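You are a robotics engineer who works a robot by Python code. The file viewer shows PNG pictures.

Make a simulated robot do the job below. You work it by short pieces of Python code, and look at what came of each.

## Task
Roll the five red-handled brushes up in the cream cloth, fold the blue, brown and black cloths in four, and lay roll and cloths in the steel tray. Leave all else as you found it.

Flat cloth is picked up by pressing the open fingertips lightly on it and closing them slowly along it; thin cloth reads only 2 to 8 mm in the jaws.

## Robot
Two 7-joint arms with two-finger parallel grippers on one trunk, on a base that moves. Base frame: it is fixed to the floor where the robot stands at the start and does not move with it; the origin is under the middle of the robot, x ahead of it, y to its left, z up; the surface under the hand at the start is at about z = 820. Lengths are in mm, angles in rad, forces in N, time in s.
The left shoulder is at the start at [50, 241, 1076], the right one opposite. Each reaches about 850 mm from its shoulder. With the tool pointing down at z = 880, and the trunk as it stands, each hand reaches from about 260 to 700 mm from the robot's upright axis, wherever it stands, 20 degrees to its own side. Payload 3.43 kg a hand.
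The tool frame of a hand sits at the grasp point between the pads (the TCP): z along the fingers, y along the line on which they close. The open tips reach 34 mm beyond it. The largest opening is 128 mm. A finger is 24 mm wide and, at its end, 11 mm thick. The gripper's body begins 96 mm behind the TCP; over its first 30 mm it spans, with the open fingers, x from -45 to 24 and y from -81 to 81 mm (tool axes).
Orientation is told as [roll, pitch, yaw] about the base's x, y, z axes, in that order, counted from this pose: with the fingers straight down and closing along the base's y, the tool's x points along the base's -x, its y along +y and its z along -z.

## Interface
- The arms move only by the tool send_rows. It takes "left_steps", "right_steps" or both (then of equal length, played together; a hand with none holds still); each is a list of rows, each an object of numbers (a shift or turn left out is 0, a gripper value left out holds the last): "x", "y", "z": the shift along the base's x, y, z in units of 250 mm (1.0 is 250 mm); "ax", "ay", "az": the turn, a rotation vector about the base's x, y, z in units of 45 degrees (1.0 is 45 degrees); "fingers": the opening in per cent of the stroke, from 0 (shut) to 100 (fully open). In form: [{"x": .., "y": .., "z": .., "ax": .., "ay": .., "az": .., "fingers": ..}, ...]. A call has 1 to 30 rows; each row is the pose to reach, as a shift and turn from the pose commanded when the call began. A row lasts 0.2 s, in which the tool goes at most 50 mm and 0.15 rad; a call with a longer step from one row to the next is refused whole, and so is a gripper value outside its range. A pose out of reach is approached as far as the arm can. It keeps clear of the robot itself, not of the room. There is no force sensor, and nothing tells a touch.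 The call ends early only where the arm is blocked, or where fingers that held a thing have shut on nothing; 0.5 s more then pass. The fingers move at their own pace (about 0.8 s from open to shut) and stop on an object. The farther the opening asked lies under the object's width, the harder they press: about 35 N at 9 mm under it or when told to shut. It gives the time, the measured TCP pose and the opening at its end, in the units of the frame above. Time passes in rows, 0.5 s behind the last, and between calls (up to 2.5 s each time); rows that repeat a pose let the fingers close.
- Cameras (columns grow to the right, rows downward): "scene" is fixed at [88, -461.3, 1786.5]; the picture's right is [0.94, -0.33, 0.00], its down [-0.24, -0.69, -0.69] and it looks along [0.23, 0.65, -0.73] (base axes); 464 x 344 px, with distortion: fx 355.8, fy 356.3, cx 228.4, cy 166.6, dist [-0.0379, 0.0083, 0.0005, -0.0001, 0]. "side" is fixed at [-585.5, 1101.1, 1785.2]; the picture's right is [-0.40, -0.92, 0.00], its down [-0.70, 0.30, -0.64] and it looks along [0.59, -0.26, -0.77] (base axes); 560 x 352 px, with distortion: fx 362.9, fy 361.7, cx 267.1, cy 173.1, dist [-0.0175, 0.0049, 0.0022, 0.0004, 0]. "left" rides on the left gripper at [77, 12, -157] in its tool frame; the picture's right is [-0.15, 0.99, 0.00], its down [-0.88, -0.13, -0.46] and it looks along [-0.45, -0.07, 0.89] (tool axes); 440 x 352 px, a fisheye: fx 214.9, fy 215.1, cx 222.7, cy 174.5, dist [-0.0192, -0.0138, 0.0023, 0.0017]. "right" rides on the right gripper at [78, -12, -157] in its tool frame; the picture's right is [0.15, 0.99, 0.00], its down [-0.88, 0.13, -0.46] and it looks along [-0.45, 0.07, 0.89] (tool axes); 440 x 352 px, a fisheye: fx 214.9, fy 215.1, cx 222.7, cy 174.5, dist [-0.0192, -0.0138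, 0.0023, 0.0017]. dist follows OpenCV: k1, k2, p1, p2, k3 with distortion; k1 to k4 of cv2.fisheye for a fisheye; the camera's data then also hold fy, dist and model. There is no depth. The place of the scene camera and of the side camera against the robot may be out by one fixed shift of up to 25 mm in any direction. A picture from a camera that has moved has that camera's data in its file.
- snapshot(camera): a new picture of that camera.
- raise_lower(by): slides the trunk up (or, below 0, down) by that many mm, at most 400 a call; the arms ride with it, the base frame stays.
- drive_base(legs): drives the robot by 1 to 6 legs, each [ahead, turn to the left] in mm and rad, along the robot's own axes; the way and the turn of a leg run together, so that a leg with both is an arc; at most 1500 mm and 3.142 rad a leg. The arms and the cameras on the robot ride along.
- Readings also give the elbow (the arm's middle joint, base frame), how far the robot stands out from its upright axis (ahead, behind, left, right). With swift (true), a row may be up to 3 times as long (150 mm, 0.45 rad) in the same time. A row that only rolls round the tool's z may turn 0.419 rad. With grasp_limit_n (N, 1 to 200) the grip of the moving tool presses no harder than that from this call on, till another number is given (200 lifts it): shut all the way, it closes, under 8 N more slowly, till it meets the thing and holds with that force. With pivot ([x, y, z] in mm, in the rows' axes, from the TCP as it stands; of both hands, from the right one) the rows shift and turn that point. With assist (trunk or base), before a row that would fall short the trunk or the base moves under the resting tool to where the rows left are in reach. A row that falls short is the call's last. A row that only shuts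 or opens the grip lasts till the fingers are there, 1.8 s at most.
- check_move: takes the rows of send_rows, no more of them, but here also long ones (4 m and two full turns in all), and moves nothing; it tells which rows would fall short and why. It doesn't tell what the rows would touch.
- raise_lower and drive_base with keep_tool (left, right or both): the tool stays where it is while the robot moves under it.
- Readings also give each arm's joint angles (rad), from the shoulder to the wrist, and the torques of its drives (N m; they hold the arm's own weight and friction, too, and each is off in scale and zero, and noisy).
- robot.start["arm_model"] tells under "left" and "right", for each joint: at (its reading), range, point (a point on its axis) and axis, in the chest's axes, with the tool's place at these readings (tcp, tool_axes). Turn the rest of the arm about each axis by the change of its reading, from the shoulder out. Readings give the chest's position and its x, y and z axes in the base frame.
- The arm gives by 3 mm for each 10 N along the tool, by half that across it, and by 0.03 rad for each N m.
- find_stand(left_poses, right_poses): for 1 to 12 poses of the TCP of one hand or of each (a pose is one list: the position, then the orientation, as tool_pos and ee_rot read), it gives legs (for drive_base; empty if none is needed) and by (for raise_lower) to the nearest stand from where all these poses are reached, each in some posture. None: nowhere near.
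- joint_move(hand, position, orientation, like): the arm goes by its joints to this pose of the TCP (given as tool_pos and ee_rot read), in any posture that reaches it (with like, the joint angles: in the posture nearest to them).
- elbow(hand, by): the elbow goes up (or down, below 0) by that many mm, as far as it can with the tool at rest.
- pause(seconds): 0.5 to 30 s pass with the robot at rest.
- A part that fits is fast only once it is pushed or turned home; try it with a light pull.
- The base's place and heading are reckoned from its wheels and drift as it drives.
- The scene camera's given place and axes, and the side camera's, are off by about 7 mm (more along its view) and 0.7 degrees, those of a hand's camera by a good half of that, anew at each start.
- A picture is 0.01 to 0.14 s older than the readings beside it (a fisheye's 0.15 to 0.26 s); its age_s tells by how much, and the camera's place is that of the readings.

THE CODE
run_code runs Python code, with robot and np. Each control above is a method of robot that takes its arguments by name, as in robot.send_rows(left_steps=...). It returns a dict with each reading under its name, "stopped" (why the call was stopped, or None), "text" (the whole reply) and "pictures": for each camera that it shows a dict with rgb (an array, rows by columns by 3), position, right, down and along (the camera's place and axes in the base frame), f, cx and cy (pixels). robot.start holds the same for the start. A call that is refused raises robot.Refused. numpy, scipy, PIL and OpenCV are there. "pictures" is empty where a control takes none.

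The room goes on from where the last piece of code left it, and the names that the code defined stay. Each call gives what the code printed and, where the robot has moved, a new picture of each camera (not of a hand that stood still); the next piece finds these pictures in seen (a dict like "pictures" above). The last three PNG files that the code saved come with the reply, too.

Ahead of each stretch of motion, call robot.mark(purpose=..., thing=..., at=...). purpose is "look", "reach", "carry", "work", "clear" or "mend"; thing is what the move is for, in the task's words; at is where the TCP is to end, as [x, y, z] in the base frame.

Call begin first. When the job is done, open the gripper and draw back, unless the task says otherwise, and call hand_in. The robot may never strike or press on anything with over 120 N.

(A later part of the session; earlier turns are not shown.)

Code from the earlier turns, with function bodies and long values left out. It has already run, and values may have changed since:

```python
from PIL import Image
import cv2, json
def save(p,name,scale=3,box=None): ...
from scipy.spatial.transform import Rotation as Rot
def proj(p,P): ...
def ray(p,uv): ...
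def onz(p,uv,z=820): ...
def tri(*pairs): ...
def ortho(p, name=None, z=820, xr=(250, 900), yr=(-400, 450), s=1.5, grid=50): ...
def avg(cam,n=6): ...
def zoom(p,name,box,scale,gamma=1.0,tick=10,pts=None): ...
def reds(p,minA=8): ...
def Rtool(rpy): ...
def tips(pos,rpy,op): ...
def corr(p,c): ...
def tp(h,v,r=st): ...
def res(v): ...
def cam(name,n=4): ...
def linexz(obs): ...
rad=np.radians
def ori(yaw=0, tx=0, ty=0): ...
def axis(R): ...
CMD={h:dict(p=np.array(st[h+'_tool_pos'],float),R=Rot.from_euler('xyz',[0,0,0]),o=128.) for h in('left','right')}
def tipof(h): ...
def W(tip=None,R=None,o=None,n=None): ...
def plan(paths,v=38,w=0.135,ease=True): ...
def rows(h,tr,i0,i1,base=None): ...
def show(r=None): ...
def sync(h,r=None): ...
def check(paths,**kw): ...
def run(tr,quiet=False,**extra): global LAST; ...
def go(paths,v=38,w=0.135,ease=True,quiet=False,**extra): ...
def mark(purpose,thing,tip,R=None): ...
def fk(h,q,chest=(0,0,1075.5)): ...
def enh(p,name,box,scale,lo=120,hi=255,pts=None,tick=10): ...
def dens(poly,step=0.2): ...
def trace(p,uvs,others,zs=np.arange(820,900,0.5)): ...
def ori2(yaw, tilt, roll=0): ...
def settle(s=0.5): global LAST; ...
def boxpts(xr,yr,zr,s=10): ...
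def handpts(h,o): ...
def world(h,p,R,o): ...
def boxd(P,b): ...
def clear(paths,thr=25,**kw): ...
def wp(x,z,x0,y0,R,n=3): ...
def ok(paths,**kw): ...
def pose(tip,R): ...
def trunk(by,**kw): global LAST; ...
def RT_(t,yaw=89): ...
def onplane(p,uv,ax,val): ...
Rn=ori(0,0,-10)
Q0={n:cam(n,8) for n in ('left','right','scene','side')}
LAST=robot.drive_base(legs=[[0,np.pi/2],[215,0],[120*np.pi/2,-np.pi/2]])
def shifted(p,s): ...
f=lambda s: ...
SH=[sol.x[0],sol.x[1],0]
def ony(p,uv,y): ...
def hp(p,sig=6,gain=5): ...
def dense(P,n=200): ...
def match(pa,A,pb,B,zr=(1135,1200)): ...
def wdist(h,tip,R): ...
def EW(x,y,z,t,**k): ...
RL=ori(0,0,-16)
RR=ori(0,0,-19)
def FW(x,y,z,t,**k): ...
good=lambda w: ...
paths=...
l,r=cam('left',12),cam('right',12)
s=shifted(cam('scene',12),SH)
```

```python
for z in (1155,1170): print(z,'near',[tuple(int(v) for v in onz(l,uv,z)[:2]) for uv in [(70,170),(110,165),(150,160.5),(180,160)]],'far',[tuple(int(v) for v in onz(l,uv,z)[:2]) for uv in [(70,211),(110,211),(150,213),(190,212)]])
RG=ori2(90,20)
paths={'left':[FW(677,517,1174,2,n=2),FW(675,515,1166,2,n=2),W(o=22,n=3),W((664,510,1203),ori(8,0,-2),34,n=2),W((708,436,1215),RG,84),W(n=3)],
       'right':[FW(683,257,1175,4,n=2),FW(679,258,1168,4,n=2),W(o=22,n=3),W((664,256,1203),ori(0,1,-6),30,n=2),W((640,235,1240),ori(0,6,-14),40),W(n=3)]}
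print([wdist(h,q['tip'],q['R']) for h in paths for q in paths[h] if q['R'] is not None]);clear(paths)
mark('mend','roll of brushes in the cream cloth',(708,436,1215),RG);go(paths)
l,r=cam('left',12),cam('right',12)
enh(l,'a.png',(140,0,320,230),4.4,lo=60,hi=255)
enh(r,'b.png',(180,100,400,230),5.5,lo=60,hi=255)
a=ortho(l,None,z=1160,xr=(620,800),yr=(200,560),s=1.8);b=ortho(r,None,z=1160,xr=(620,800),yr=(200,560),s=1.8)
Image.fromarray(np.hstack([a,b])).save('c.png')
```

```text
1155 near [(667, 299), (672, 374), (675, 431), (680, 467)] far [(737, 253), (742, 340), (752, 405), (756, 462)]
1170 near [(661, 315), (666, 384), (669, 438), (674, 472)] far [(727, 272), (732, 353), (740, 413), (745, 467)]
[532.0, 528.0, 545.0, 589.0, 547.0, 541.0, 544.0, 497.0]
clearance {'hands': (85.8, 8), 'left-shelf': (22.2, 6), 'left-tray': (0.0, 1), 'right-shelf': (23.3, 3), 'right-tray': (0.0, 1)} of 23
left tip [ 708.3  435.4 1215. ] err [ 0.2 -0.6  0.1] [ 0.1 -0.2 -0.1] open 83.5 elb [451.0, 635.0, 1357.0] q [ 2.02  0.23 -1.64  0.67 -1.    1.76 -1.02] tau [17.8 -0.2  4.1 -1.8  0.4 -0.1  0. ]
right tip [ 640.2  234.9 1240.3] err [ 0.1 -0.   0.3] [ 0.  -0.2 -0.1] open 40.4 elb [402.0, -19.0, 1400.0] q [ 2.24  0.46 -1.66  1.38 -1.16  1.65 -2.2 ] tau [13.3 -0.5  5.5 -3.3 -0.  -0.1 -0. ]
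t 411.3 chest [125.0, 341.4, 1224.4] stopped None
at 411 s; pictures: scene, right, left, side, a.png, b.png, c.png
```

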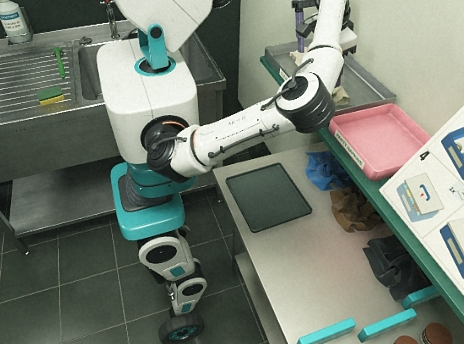

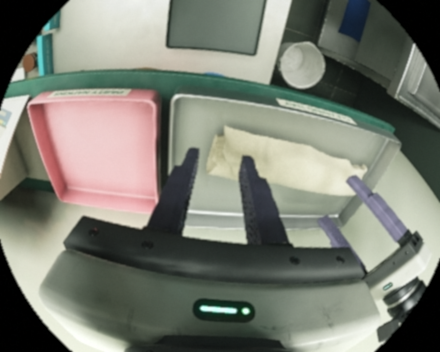

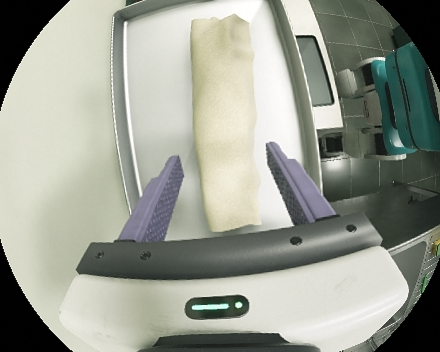

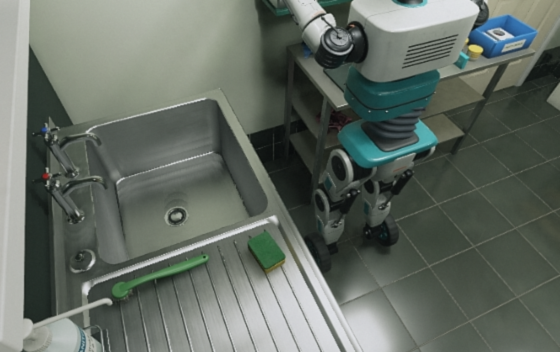

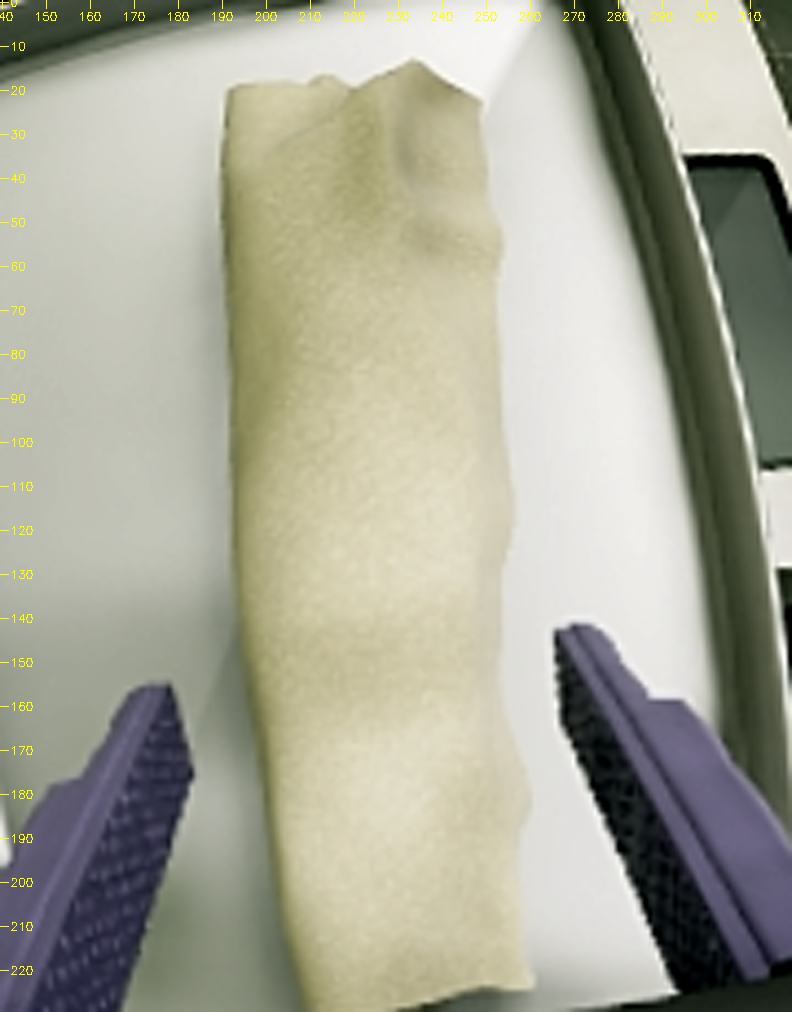

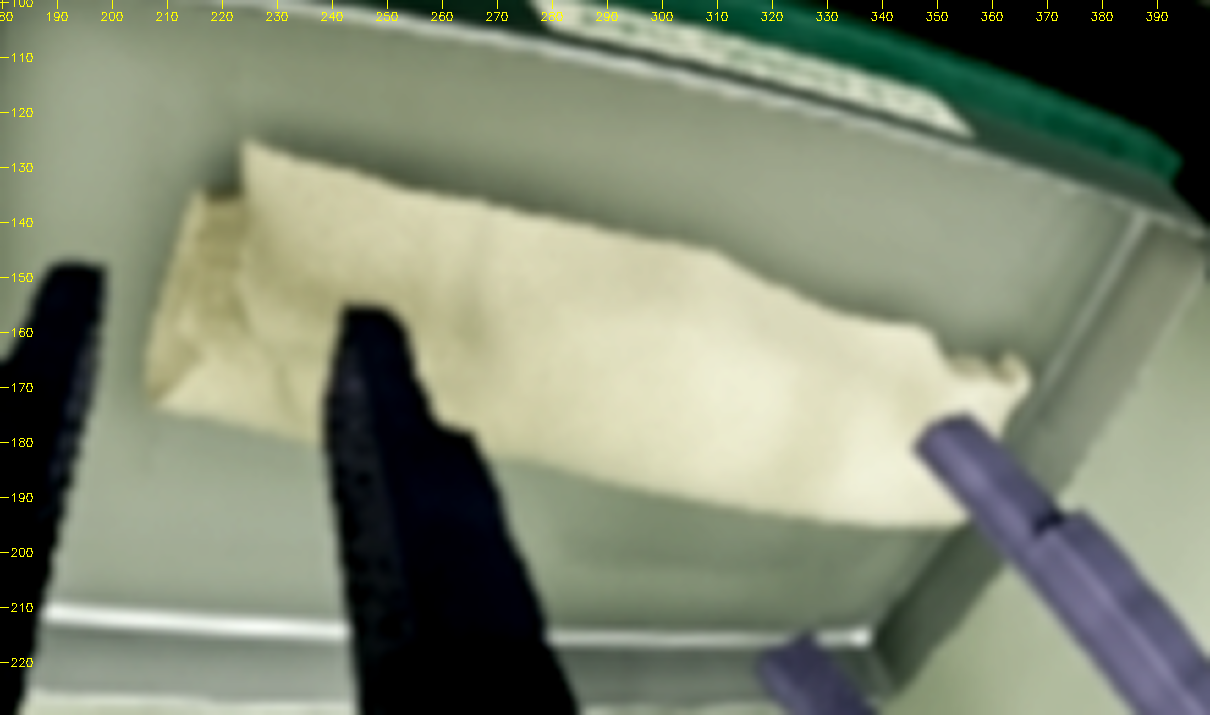

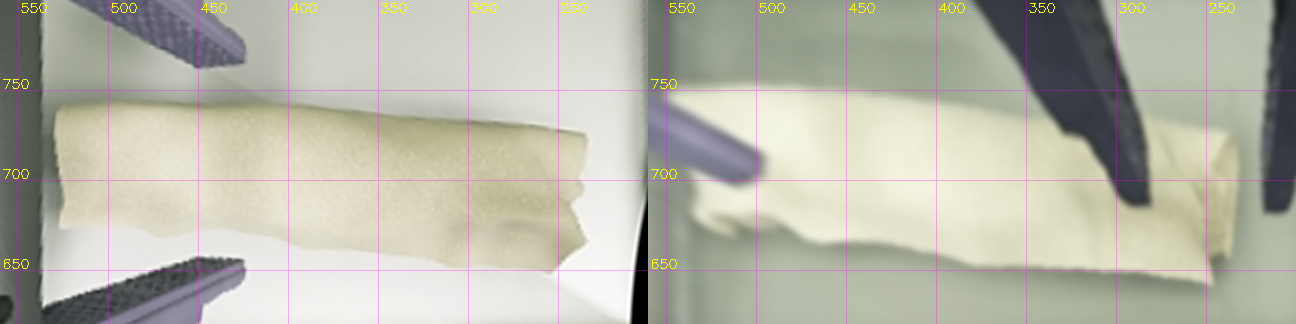

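```python
paths={'left':[W((745,402,1215),Rot.from_euler('y',rad(-13))*ori2(45,8),110),W((768,388,1195),ori(0,0,-21),120),W((764,388,1152.5),ori(0,0,-16),n=3),W((722,388,1151.5),ori(0,0,-9),n=6),W((684,388,1150.5),ori(0,0,-3),n=6),W((692,388,1156),n=1),W((696,390,1215),ori(0,0,-6),90,n=3),W(n=3)],
       'right':[W((615,195,1265),ori(0,2,-11)),W((605,175,1272),ori(0,0,-10)),W(),W(),W(),W(),W(),W()]}
print([wdist(h,q['tip'],q['R']) for h in paths for q in paths[h] if q['R'] is not None]);clear(paths);ok(paths)
mark('carry','roll of brushes in the cream cloth',(684,388,1150.5),ori(0,0,-3));go(paths)
l,r=cam('left',12),cam('right',12)
enh(l,'a.png',(60,40,400,200),3.6,lo=60,hi=255)
enh(r,'b.png',(200,100,400,230),5.5,lo=60,hi=255)
a=ortho(l,None,z=1160,xr=(580,800),yr=(200,560),s=1.8);b=ortho(r,None,z=1160,xr=(580,800),yr=(200,560),s=1.8)
Image.fromarray(np.hstack([a,b])).save('c.png')
```

```text
[614.0, 578.0, 582.0, 575.0, 567.0, 589.0, 501.0, 500.0]
clearance {'hands': (55.2, 35), 'left-shelf': (6.1, 17), 'left-tray': (0.0, 14)} of 36
36 rows: left hand would fall short: row 5 (row 5: the arm is stretched; short by 5.0 mm and 0.07 rad; another posture of the arm reaches the last pose; with assist the robot looks for a place from which the rows are in reach)
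Traceback (most recent call last):
  File "code126", line 3, in <module>
    print([wdist(h,q['tip'],q['R']) for h in paths for q in paths[h] if q['R'] is not None]);clear(paths);ok(paths)
                                                                                                          ~~^^^^^^^
  File "code53", line 3, in ok
    r=check(paths,**kw);assert r.get('every row is in reach') is not None or 'every row is in reach' in r['text']
                               ^^^^^^^^^^^^^^^^^^^^^^^^^^^^^^^^^^^^^^^^^^^^^^^^^^^^^^^^^^^^^^^^^^^^^^^^^^^^^^^^^^
AssertionError
at 411 s; pictures: scene, side
```

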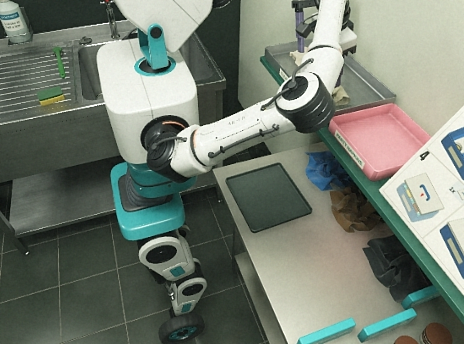

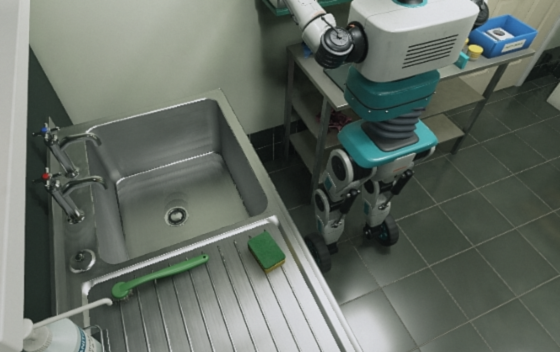

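```python
paths['left'][0]=W((722,416,1215),Rot.from_euler('y',rad(-14))*ori2(45,6),108)
paths['left'][6]=W((692,392,1212),ori(0,0,-8),90,n=3)
print([wdist(h,q['tip'],q['R']) for h in paths for q in paths[h] if q['R'] is not None]);ok(paths)
mark('carry','roll of brushes in the cream cloth',(684,388,1150.5),ori(0,0,-3));go(paths)
l,r=cam('left',12),cam('right',12)
enh(l,'a.png',(60,40,400,200),3.6,lo=60,hi=255)
enh(r,'b.png',(200,100,400,230),5.5,lo=60,hi=255)
a=ortho(l,None,z=1160,xr=(580,800),yr=(200,560),s=1.8);b=ortho(r,None,z=1160,xr=(580,800),yr=(200,560),s=1.8)
Image.fromarray(np.hstack([a,b])).save('c.png')
```

```text
[582.0, 578.0, 582.0, 575.0, 567.0, 576.0, 501.0, 500.0]
36 rows: every row is in reach
left tip [ 692.5  391.9 1211.6] err [ 0.4  0.  -0.4] [-0.1 -0.1 -0.1] open 89.6 elb [445.0, 584.0, 1379.0] q [ 2.09  0.07 -1.66  0.83 -1.24  1.78 -2.37] tau [16.6  1.1  4.1 -2.6 -0.  -0.1  0.1]
right tip [ 605.8  174.6 1271.6] err [ 0.7 -0.2 -0.4] [-0.2 -0.2 -0.3] open 40.4 elb [383.0, -35.0, 1413.0] q [ 2.31  0.52 -1.66  1.36 -1.13  1.85 -2.25] tau [12.8 -0.8  5.1 -2.9 -0.  -0.1 -0. ]
t 419.2 chest [125.0, 341.3, 1225.6] stopped None
at 419 s; pictures: scene, right, left, side, a.png, b.png, c.png
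```

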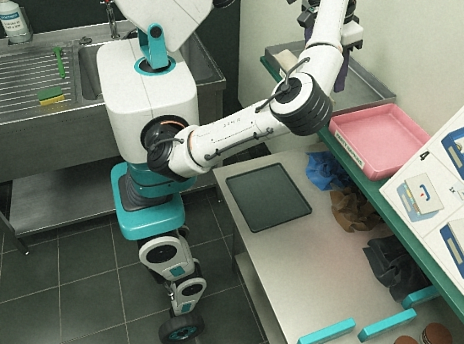

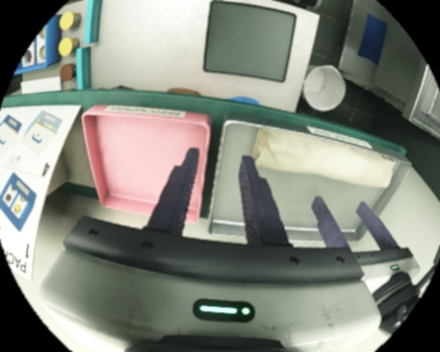

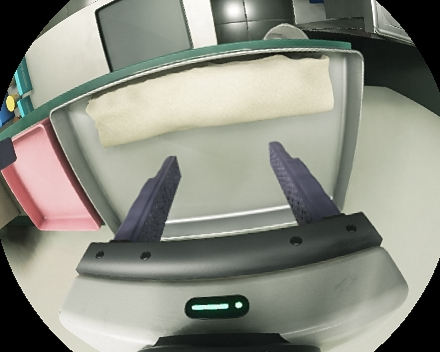

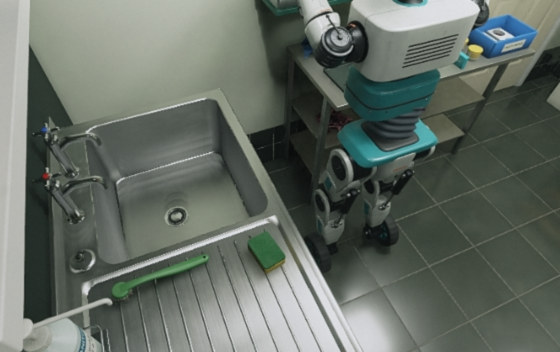

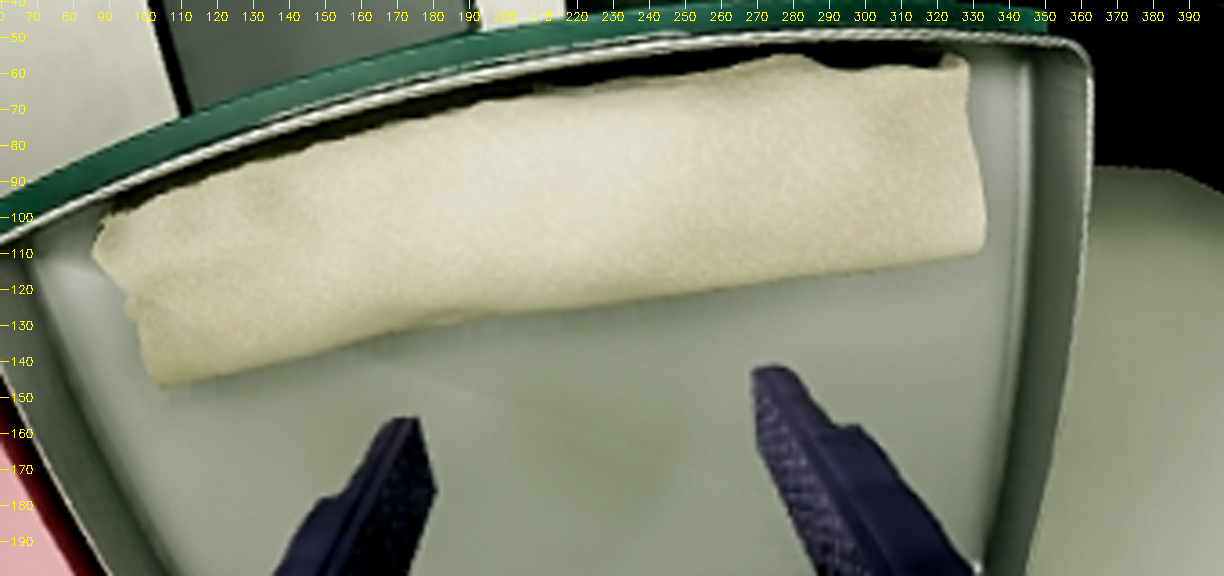

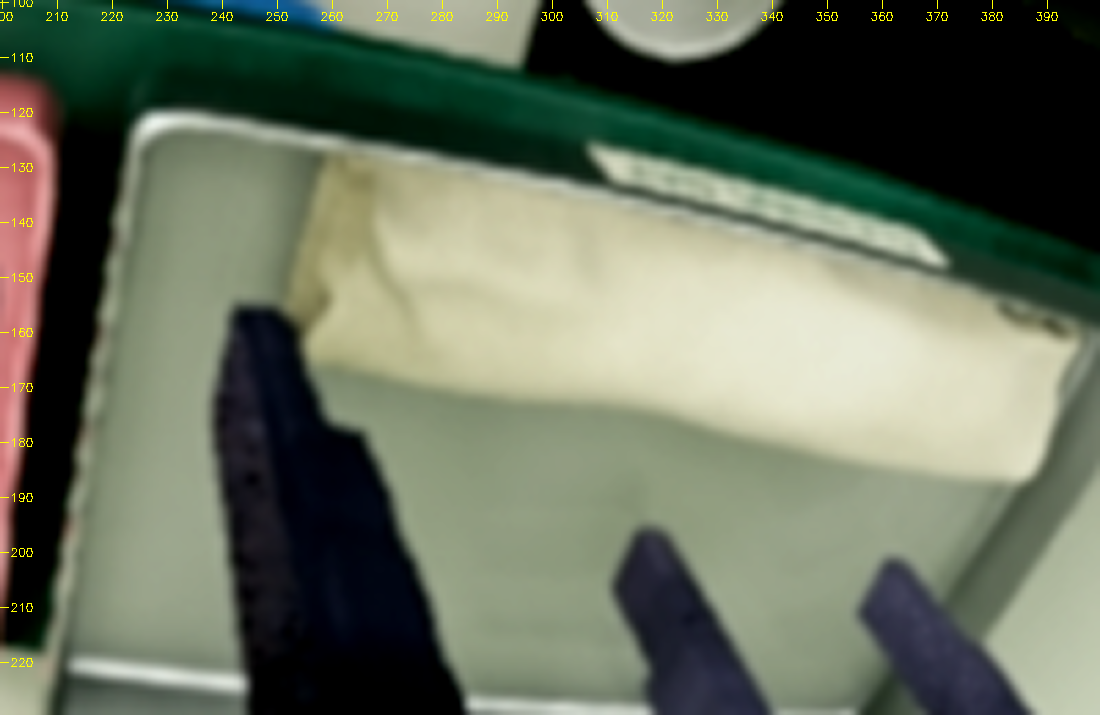

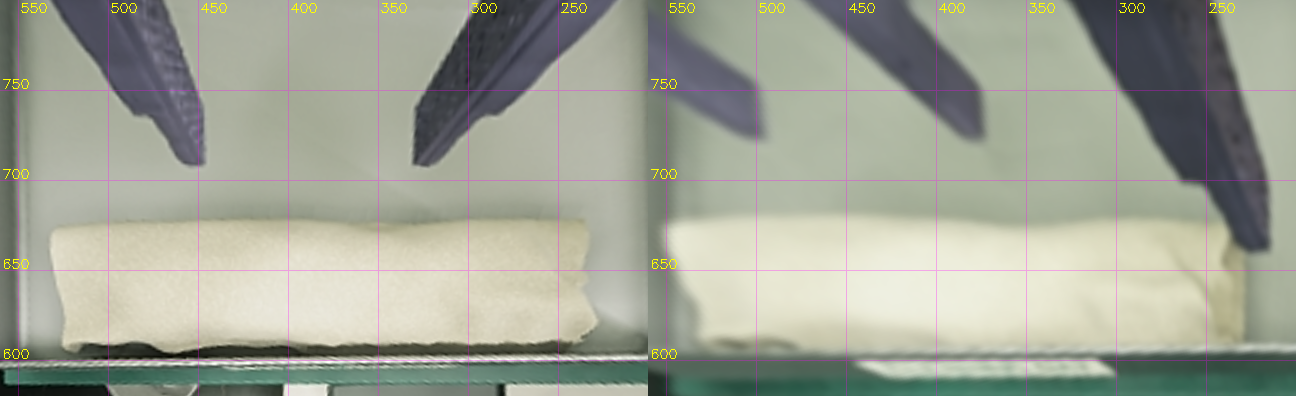

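```python
T1={n:cam(n,8) for n in ('left','right')}
mark('clear','roll of brushes in the cream cloth',(600,490,1272),Rn)
go({'left':[W((670,420,1252),ori(0,0,-9),70),W((600,490,1272),Rn,42)]},quiet=True)
mark('reach','blue cloth',(580,170,1272),Rn)
LAST=robot.drive_base(legs=[[-110,0],[0,-np.pi/2],[236,0],[86*np.pi/2,np.pi/2]])
print(LAST['stopped'],LAST['robot x, y, heading'],LAST['chest position'],LAST['chest axes'],LAST['t'])
settle()
for h in CMD: sync(h)
show()
U0={n:cam(n,12) for n in ('left','right','scene','side')}
a=ortho(U0['left'],None,z=820,xr=(300,860),yr=(-400,450),s=1.3);Image.fromarray(a).save('a.png')
a=ortho(U0['right'],None,z=820,xr=(300,860),yr=(-400,450),s=1.3);Image.fromarray(a).save('b.png')
a=ortho(U0['scene'],None,z=820,xr=(300,860),yr=(-400,450),s=1.3);Image.fromarray(a).save('c.png')
```

```text
None [97.8, 13.0, -0.039] [99.3, 14.9, 1226.0] [[0.9993, -0.0366, 0.0002], [0.0366, 0.9993, 0.0002], [-0.0002, -0.0002, 1.0]] 431.1
left tip [ 580.7  145.2 1271.7] err [0. 0. 0.] [0. 0. 0.] open 42.2 elb [370.0, 371.0, 1421.0] q [ 2.33  0.48 -1.69  1.36 -1.09  1.83 -2.22] tau [13.5 -1.   4.9 -3.2 -0.1 -0.1  0. ]
right tip [ 573.4 -169.9 1271.9] err [0. 0. 0.] [0. 0. 0.] open 40.4 elb [344.0, -371.0, 1412.0] q [ 2.31  0.52 -1.66  1.36 -1.12  1.86 -2.26] tau [12.7 -0.9  5.1 -3.  -0.  -0.1  0. ]
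t 431.6 chest [99.6, 15.0, 1226.0] stopped None
at 432 s; pictures: scene, right, left, side, a.png, b.png, c.png
```

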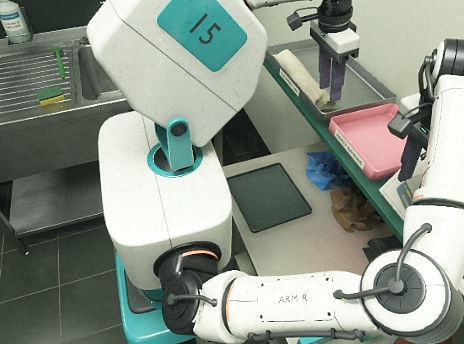

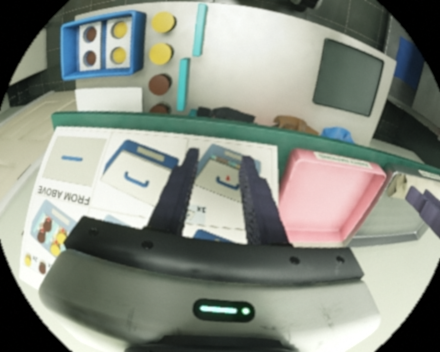

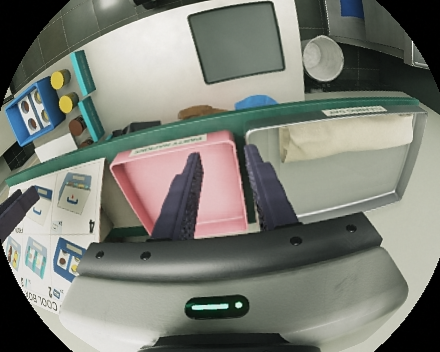

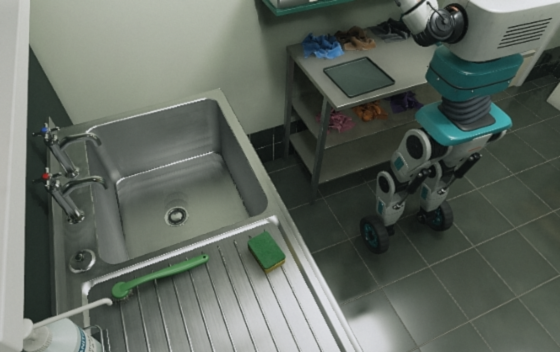

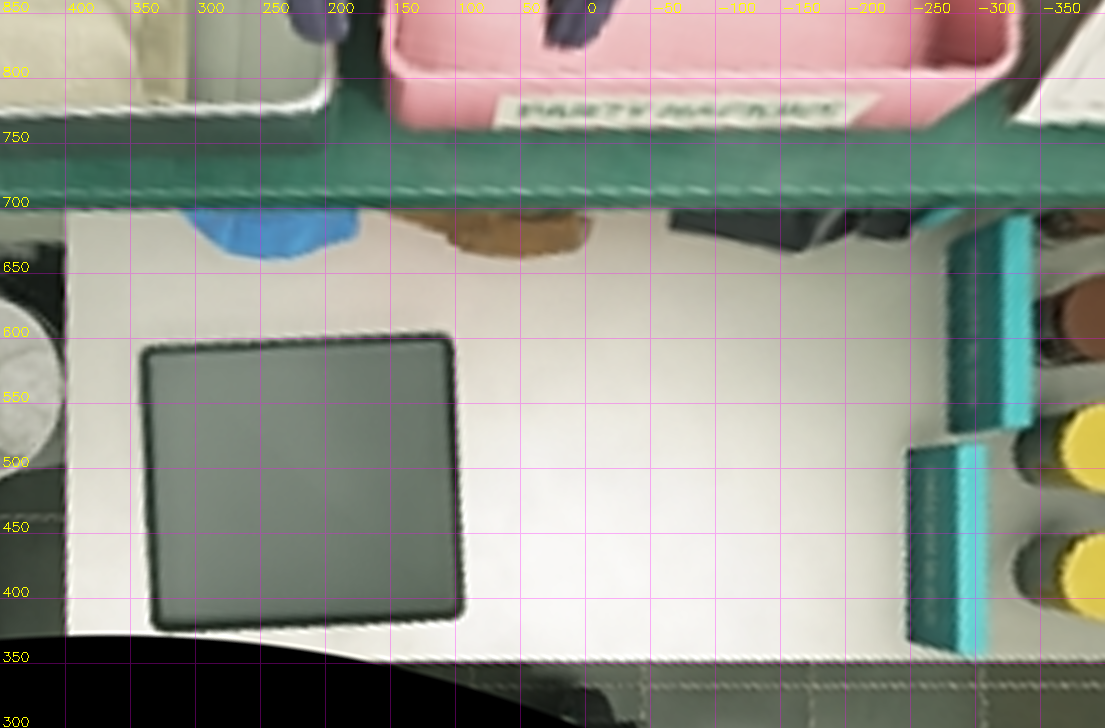

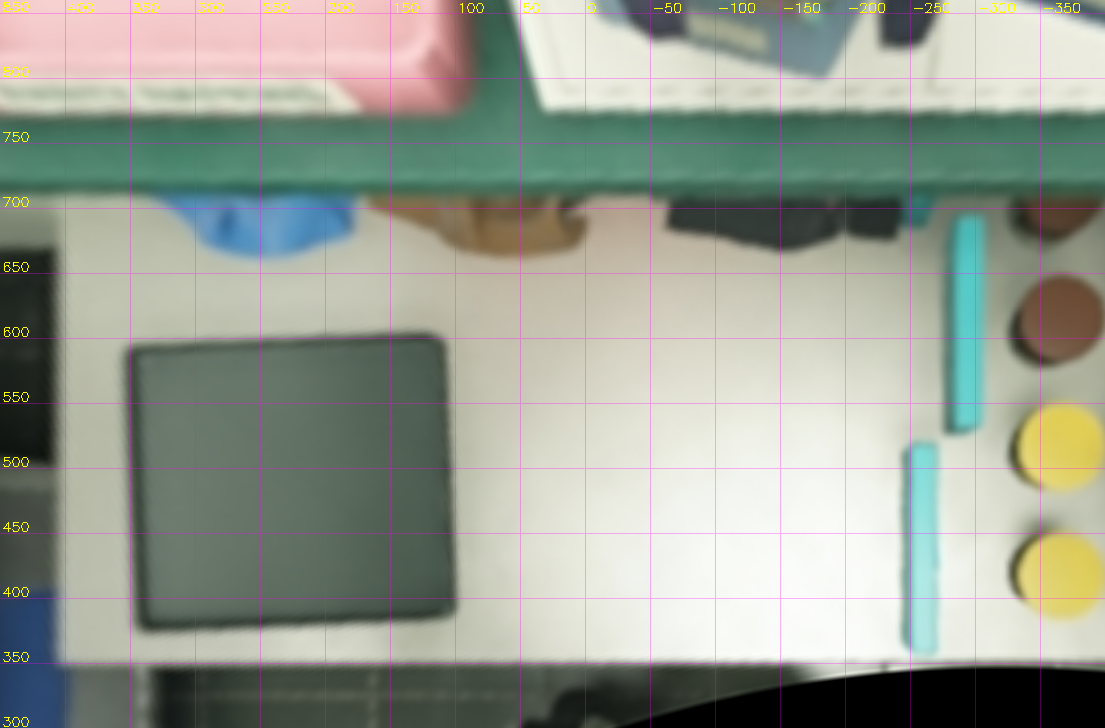

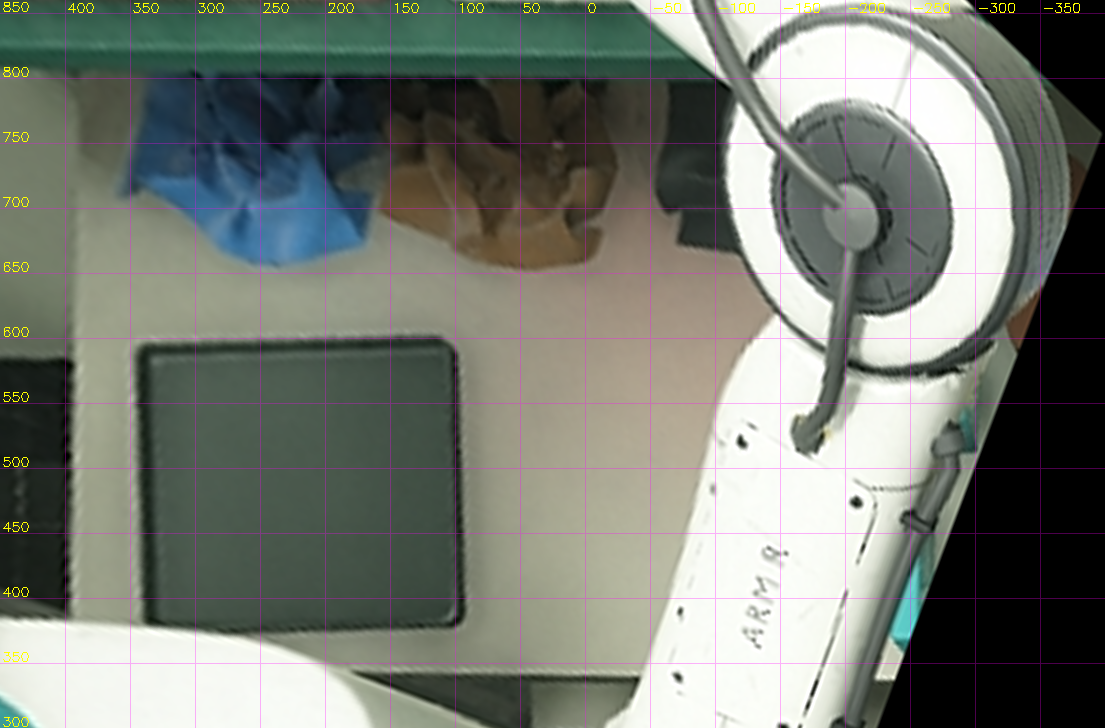

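```python
def ecc(pa,pb,z,xr,yr,s=1.5):
    A=cv2.cvtColor(ortho(pa,None,z,xr,yr,s,0),cv2.COLOR_RGB2GRAY).astype(np.float32);B=cv2.cvtColor(ortho(pb,None,z,xr,yr,s,0),cv2.COLOR_RGB2GRAY).astype(np.float32)
    f=lambda g:cv2.GaussianBlur(g,(0,0),3)-cv2.GaussianBlur(g,(0,0),25)
    M=np.eye(2,3,dtype=np.float32);M[:,2]=(-10,-10)
    cc,M=cv2.findTransformECC(f(A),f(B),M,cv2.MOTION_EUCLIDEAN,(3,300,1e-6),None,5)
    P=np.array([[0,0],[A.shape[1],0],[0,A.shape[0]],[A.shape[1],A.shape[0]]],float);Qp=P@M[:,:2].T+M[:,2]
    w=lambda U:np.stack([xr[1]-U[:,1]/s,yr[1]-U[:,0]/s],1)
    a,b=w(P),w(Qp);ca,cb=a.mean(0),b.mean(0);H=(a-ca).T@(b-cb);th=np.arctan2(H[0,1]-H[1,0],H[0,0]+H[1,1])
    return round(cc,3),ca,(cb-ca).round(1),round(np.degrees(th),2)
for n in ('left','right'):
    print(n,ecc(Q0[n],U0[n],837,(385,625),(70,365)))
print('right blocks',ecc(Q0['right'],U0['right'],885,(360,600),(-420,-215)))
print('scene->new left',ecc(U0['scene'],U0['left'],837,(395,625),(70,365)),ecc(Q0['scene'],Q0['left'],837,(395,625),(70,365)))
```

```text
left (0.987, array([505.        , 217.66666667]), array([7. , 7.9]), np.float64(1.49))
right (0.987, array([505.        , 217.66666667]), array([6. , 5.8]), np.float64(1.02))
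right blocks (0.924, array([ 480.        , -317.33333333]), array([20.,  2.]), np.float64(0.65))
scene->new left (0.796, array([510.        , 217.66666667]), array([6.6, 9.2]), np.float64(1.06)) (0.79, array([510.        , 217.66666667]), array([-0.4,  1.8]), np.float64(-0.42))
at 432 s; pictures: none, as the robot has not moved
```

```python
FR=dict(c=np.array([505,218,0.]),d=np.array([6.5,6.5,0]),R=Rot.from_euler('z',rad(1.35)))
def T_(P): return FR['R'].apply(np.array(P,float)-FR['c'])+FR['c']+FR['d']
def now(p):
    q=dict(p);q['position']=T_(p['position'])
    for k in ('right','down','along'): q[k]=FR['R'].apply(p[k])
    return q
def fcam(n,k=10): return now(cam(n,k))
oL,oR=now(Q0['left']),now(Q0['right']);nL,nR=U0['left'],U0['right'];S=fcam('scene',24);D=now(Q0['side'])
print(oL['position'],nL['position'],oR['position'],nR['position'])
ims=[ortho(p,None,z=825,xr=(630,850),yr=(140,400),s=2.4,grid=50) for p in (oL,oR,S,D)]
Image.fromarray(np.vstack([np.hstack(ims[:2]),np.hstack(ims[2:])])).save('a.png')
zoom(S,'b.png',(298,140,358,198),17,gamma=0.7,tick=5)
zoom(fcam('side',24),'c.png',(296,25,350,65),20,gamma=0.7,tick=5)
```

```text
[ 380.3130876   150.00161156 1444.85764524] [ 469.61273966  159.87958968 1446.46378695] [ 386.36696654 -141.02430214 1445.74808005] [ 459.11924359 -176.33527421 1446.94519371]
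at 432 s; pictures: a.png, b.png, c.png
```

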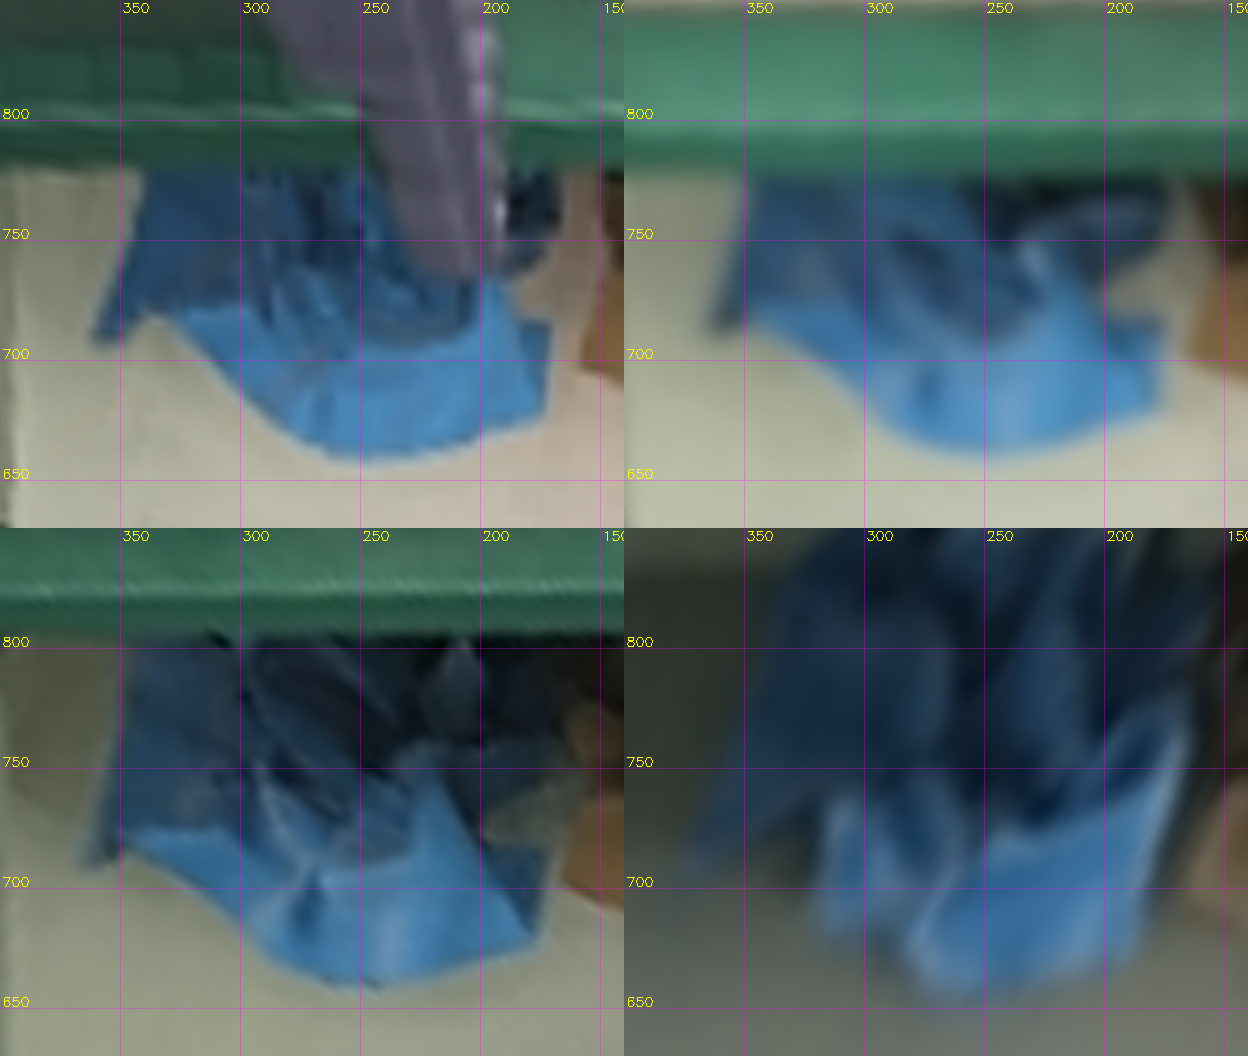

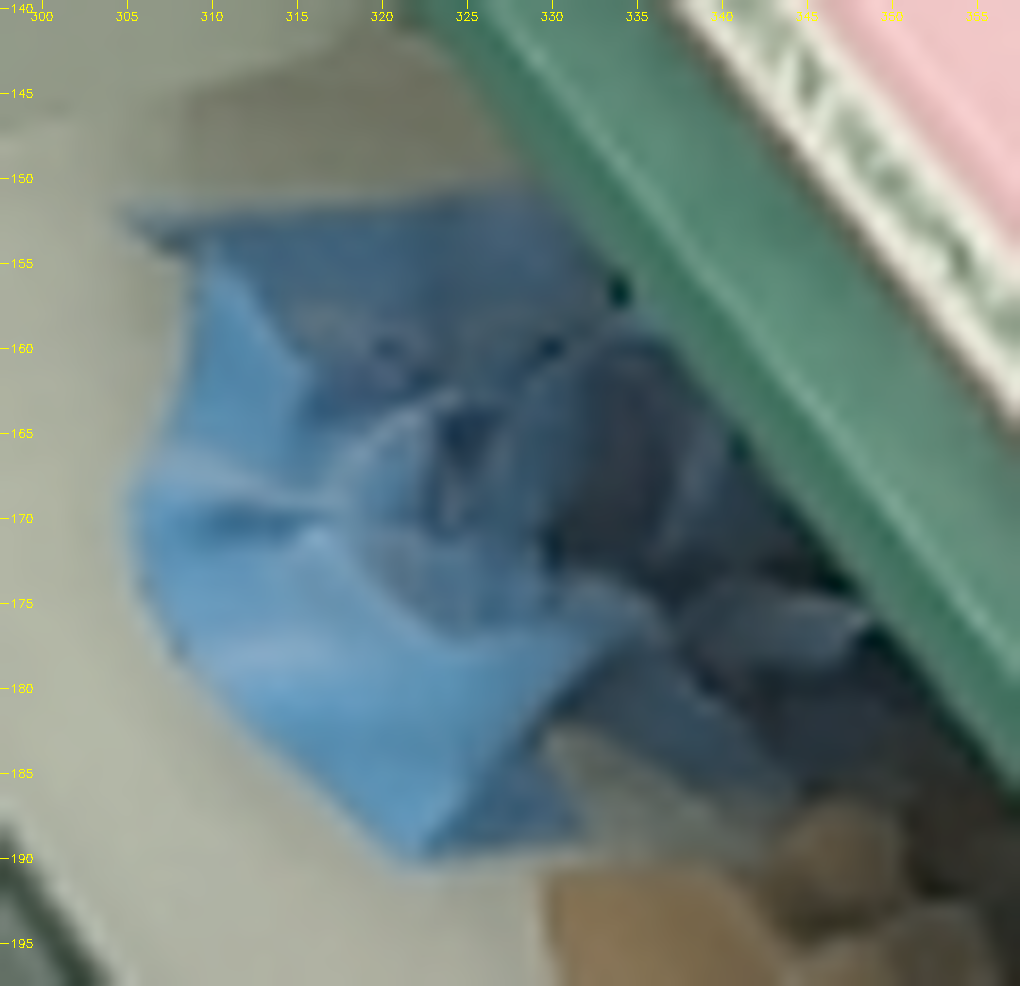

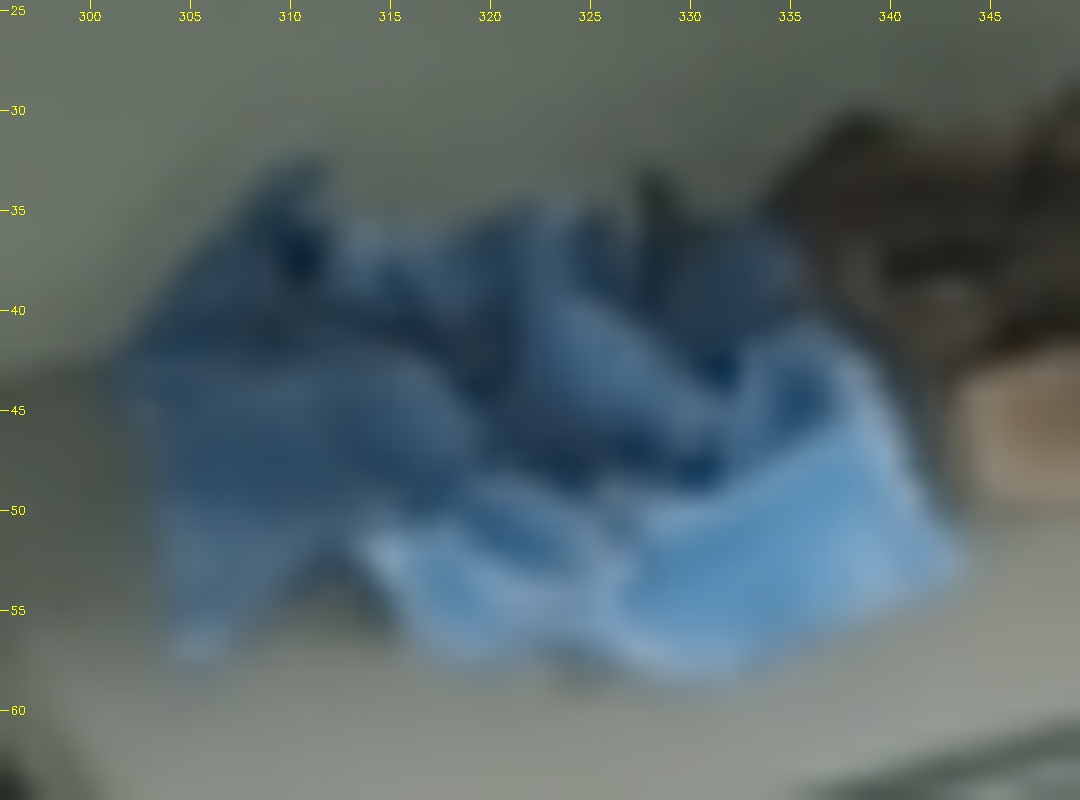

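```python
OBST={'shelf':((585,860),(-700,590),(1124,1145)),'tray':((598,848),(175,562),(1143,1182)),'pink':((600,820),(-62,168),(1143,1187)),'card':((603,860),(-700,-52),(1143,1450)),'wall':((845,900),(-900,900),(0,2000)),
      'blk1':((355,522),(-272,-243),(820,892)),'blk2':((524,690),(-305,-274),(820,892)),'blk3':((685,845),(-272,-240),(820,892)),'chest':((-50,236),(-172,202),(1000,1350)),'dtray':((376,602),(98,344),(820,839))}
RL=ori2(0,-35);RR=ori2(22,-35)
paths={'left':[W((510,215,1230),ori2(0,-12)),W((505,300,1060),ori2(0,-20)),W((575,340,935),ori2(0,-31)),W((665,347,880),RL,44),W(n=2)],
       'right':[W((505,-120,1230),ori2(4,-12)),W((500,10,1060),ori2(12,-20)),W((560,115,935),ori2(20,-31)),W((645,160,880),RR,44),W(n=2)]}
print([wdist(h,q['tip'],q['R']) for h in paths for q in paths[h] if q['R'] is not None]);clear(paths,thr=45);ok(paths)
```

```text
[401.0, 273.0, 297.0, 385.0, 421.0, 357.0, 417.0, 504.0]
clearance {'hands': (39.9, 23), 'left-shelf': (34.5, 23), 'right-shelf': (40.3, 18), 'right-card': (23.5, 0), 'right-dtray': (40.3, 21)} of 24
24 rows: every row is in reach
at 432 s; pictures: scene, side
```

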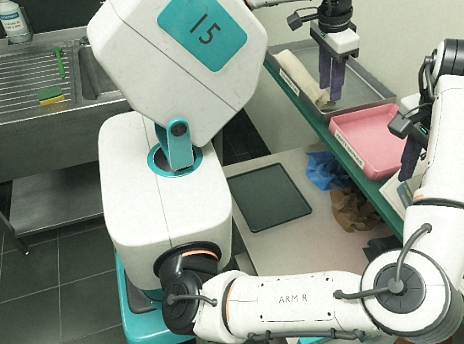

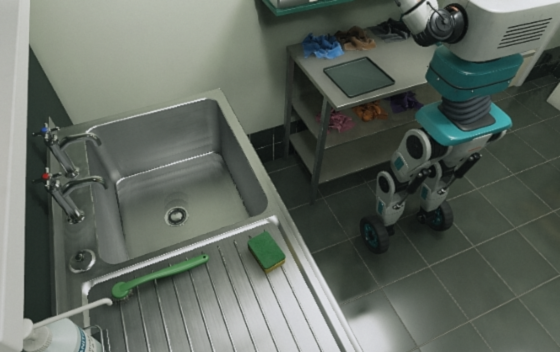

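```python
mark('reach','blue cloth',(665,347,880),RL);go(paths)
l,r=cam('left',12),cam('right',12)
zoom(l,'a.png',(90,80,300,210),5.6,gamma=0.7);zoom(r,'b.png',(150,90,360,220),5.6,gamma=0.7)
ims=[ortho(p,None,z=825,xr=(630,850),yr=(130,400),s=2.4,grid=50) for p in (l,r)]
Image.fromarray((255*(np.hstack(ims)/255.)**0.7).astype(np.uint8)).save('c.png')
```

```text
left tip [664.7 346.8 880.3] err [-0.3 -0.2  0.2] [ 0. -0.  0.] open 42.2 elb [308.0, 526.0, 1234.0] q [ 1.72  1.16 -2.17  1.92 -2.31  0.77 -1.96] tau [11.5 -1.5  6.2 -0.4 -0.4 -0.3  0. ]
right tip [645.  159.9 879.6] err [ 0.1 -0.1 -0.4] [ 0.   0.1 -0.1] open 43.4 elb [443.0, -158.0, 1240.0] q [ 1.66 -0.21 -2.09  1.33 -2.04  0.87 -1.69] tau [15.1  1.2  5.7 -1.6 -0.4 -0.   0. ]
t 436.7 chest [99.7, 15.0, 1225.0] stopped None
at 437 s; pictures: scene, right, left, side, a.png, b.png, c.png
```

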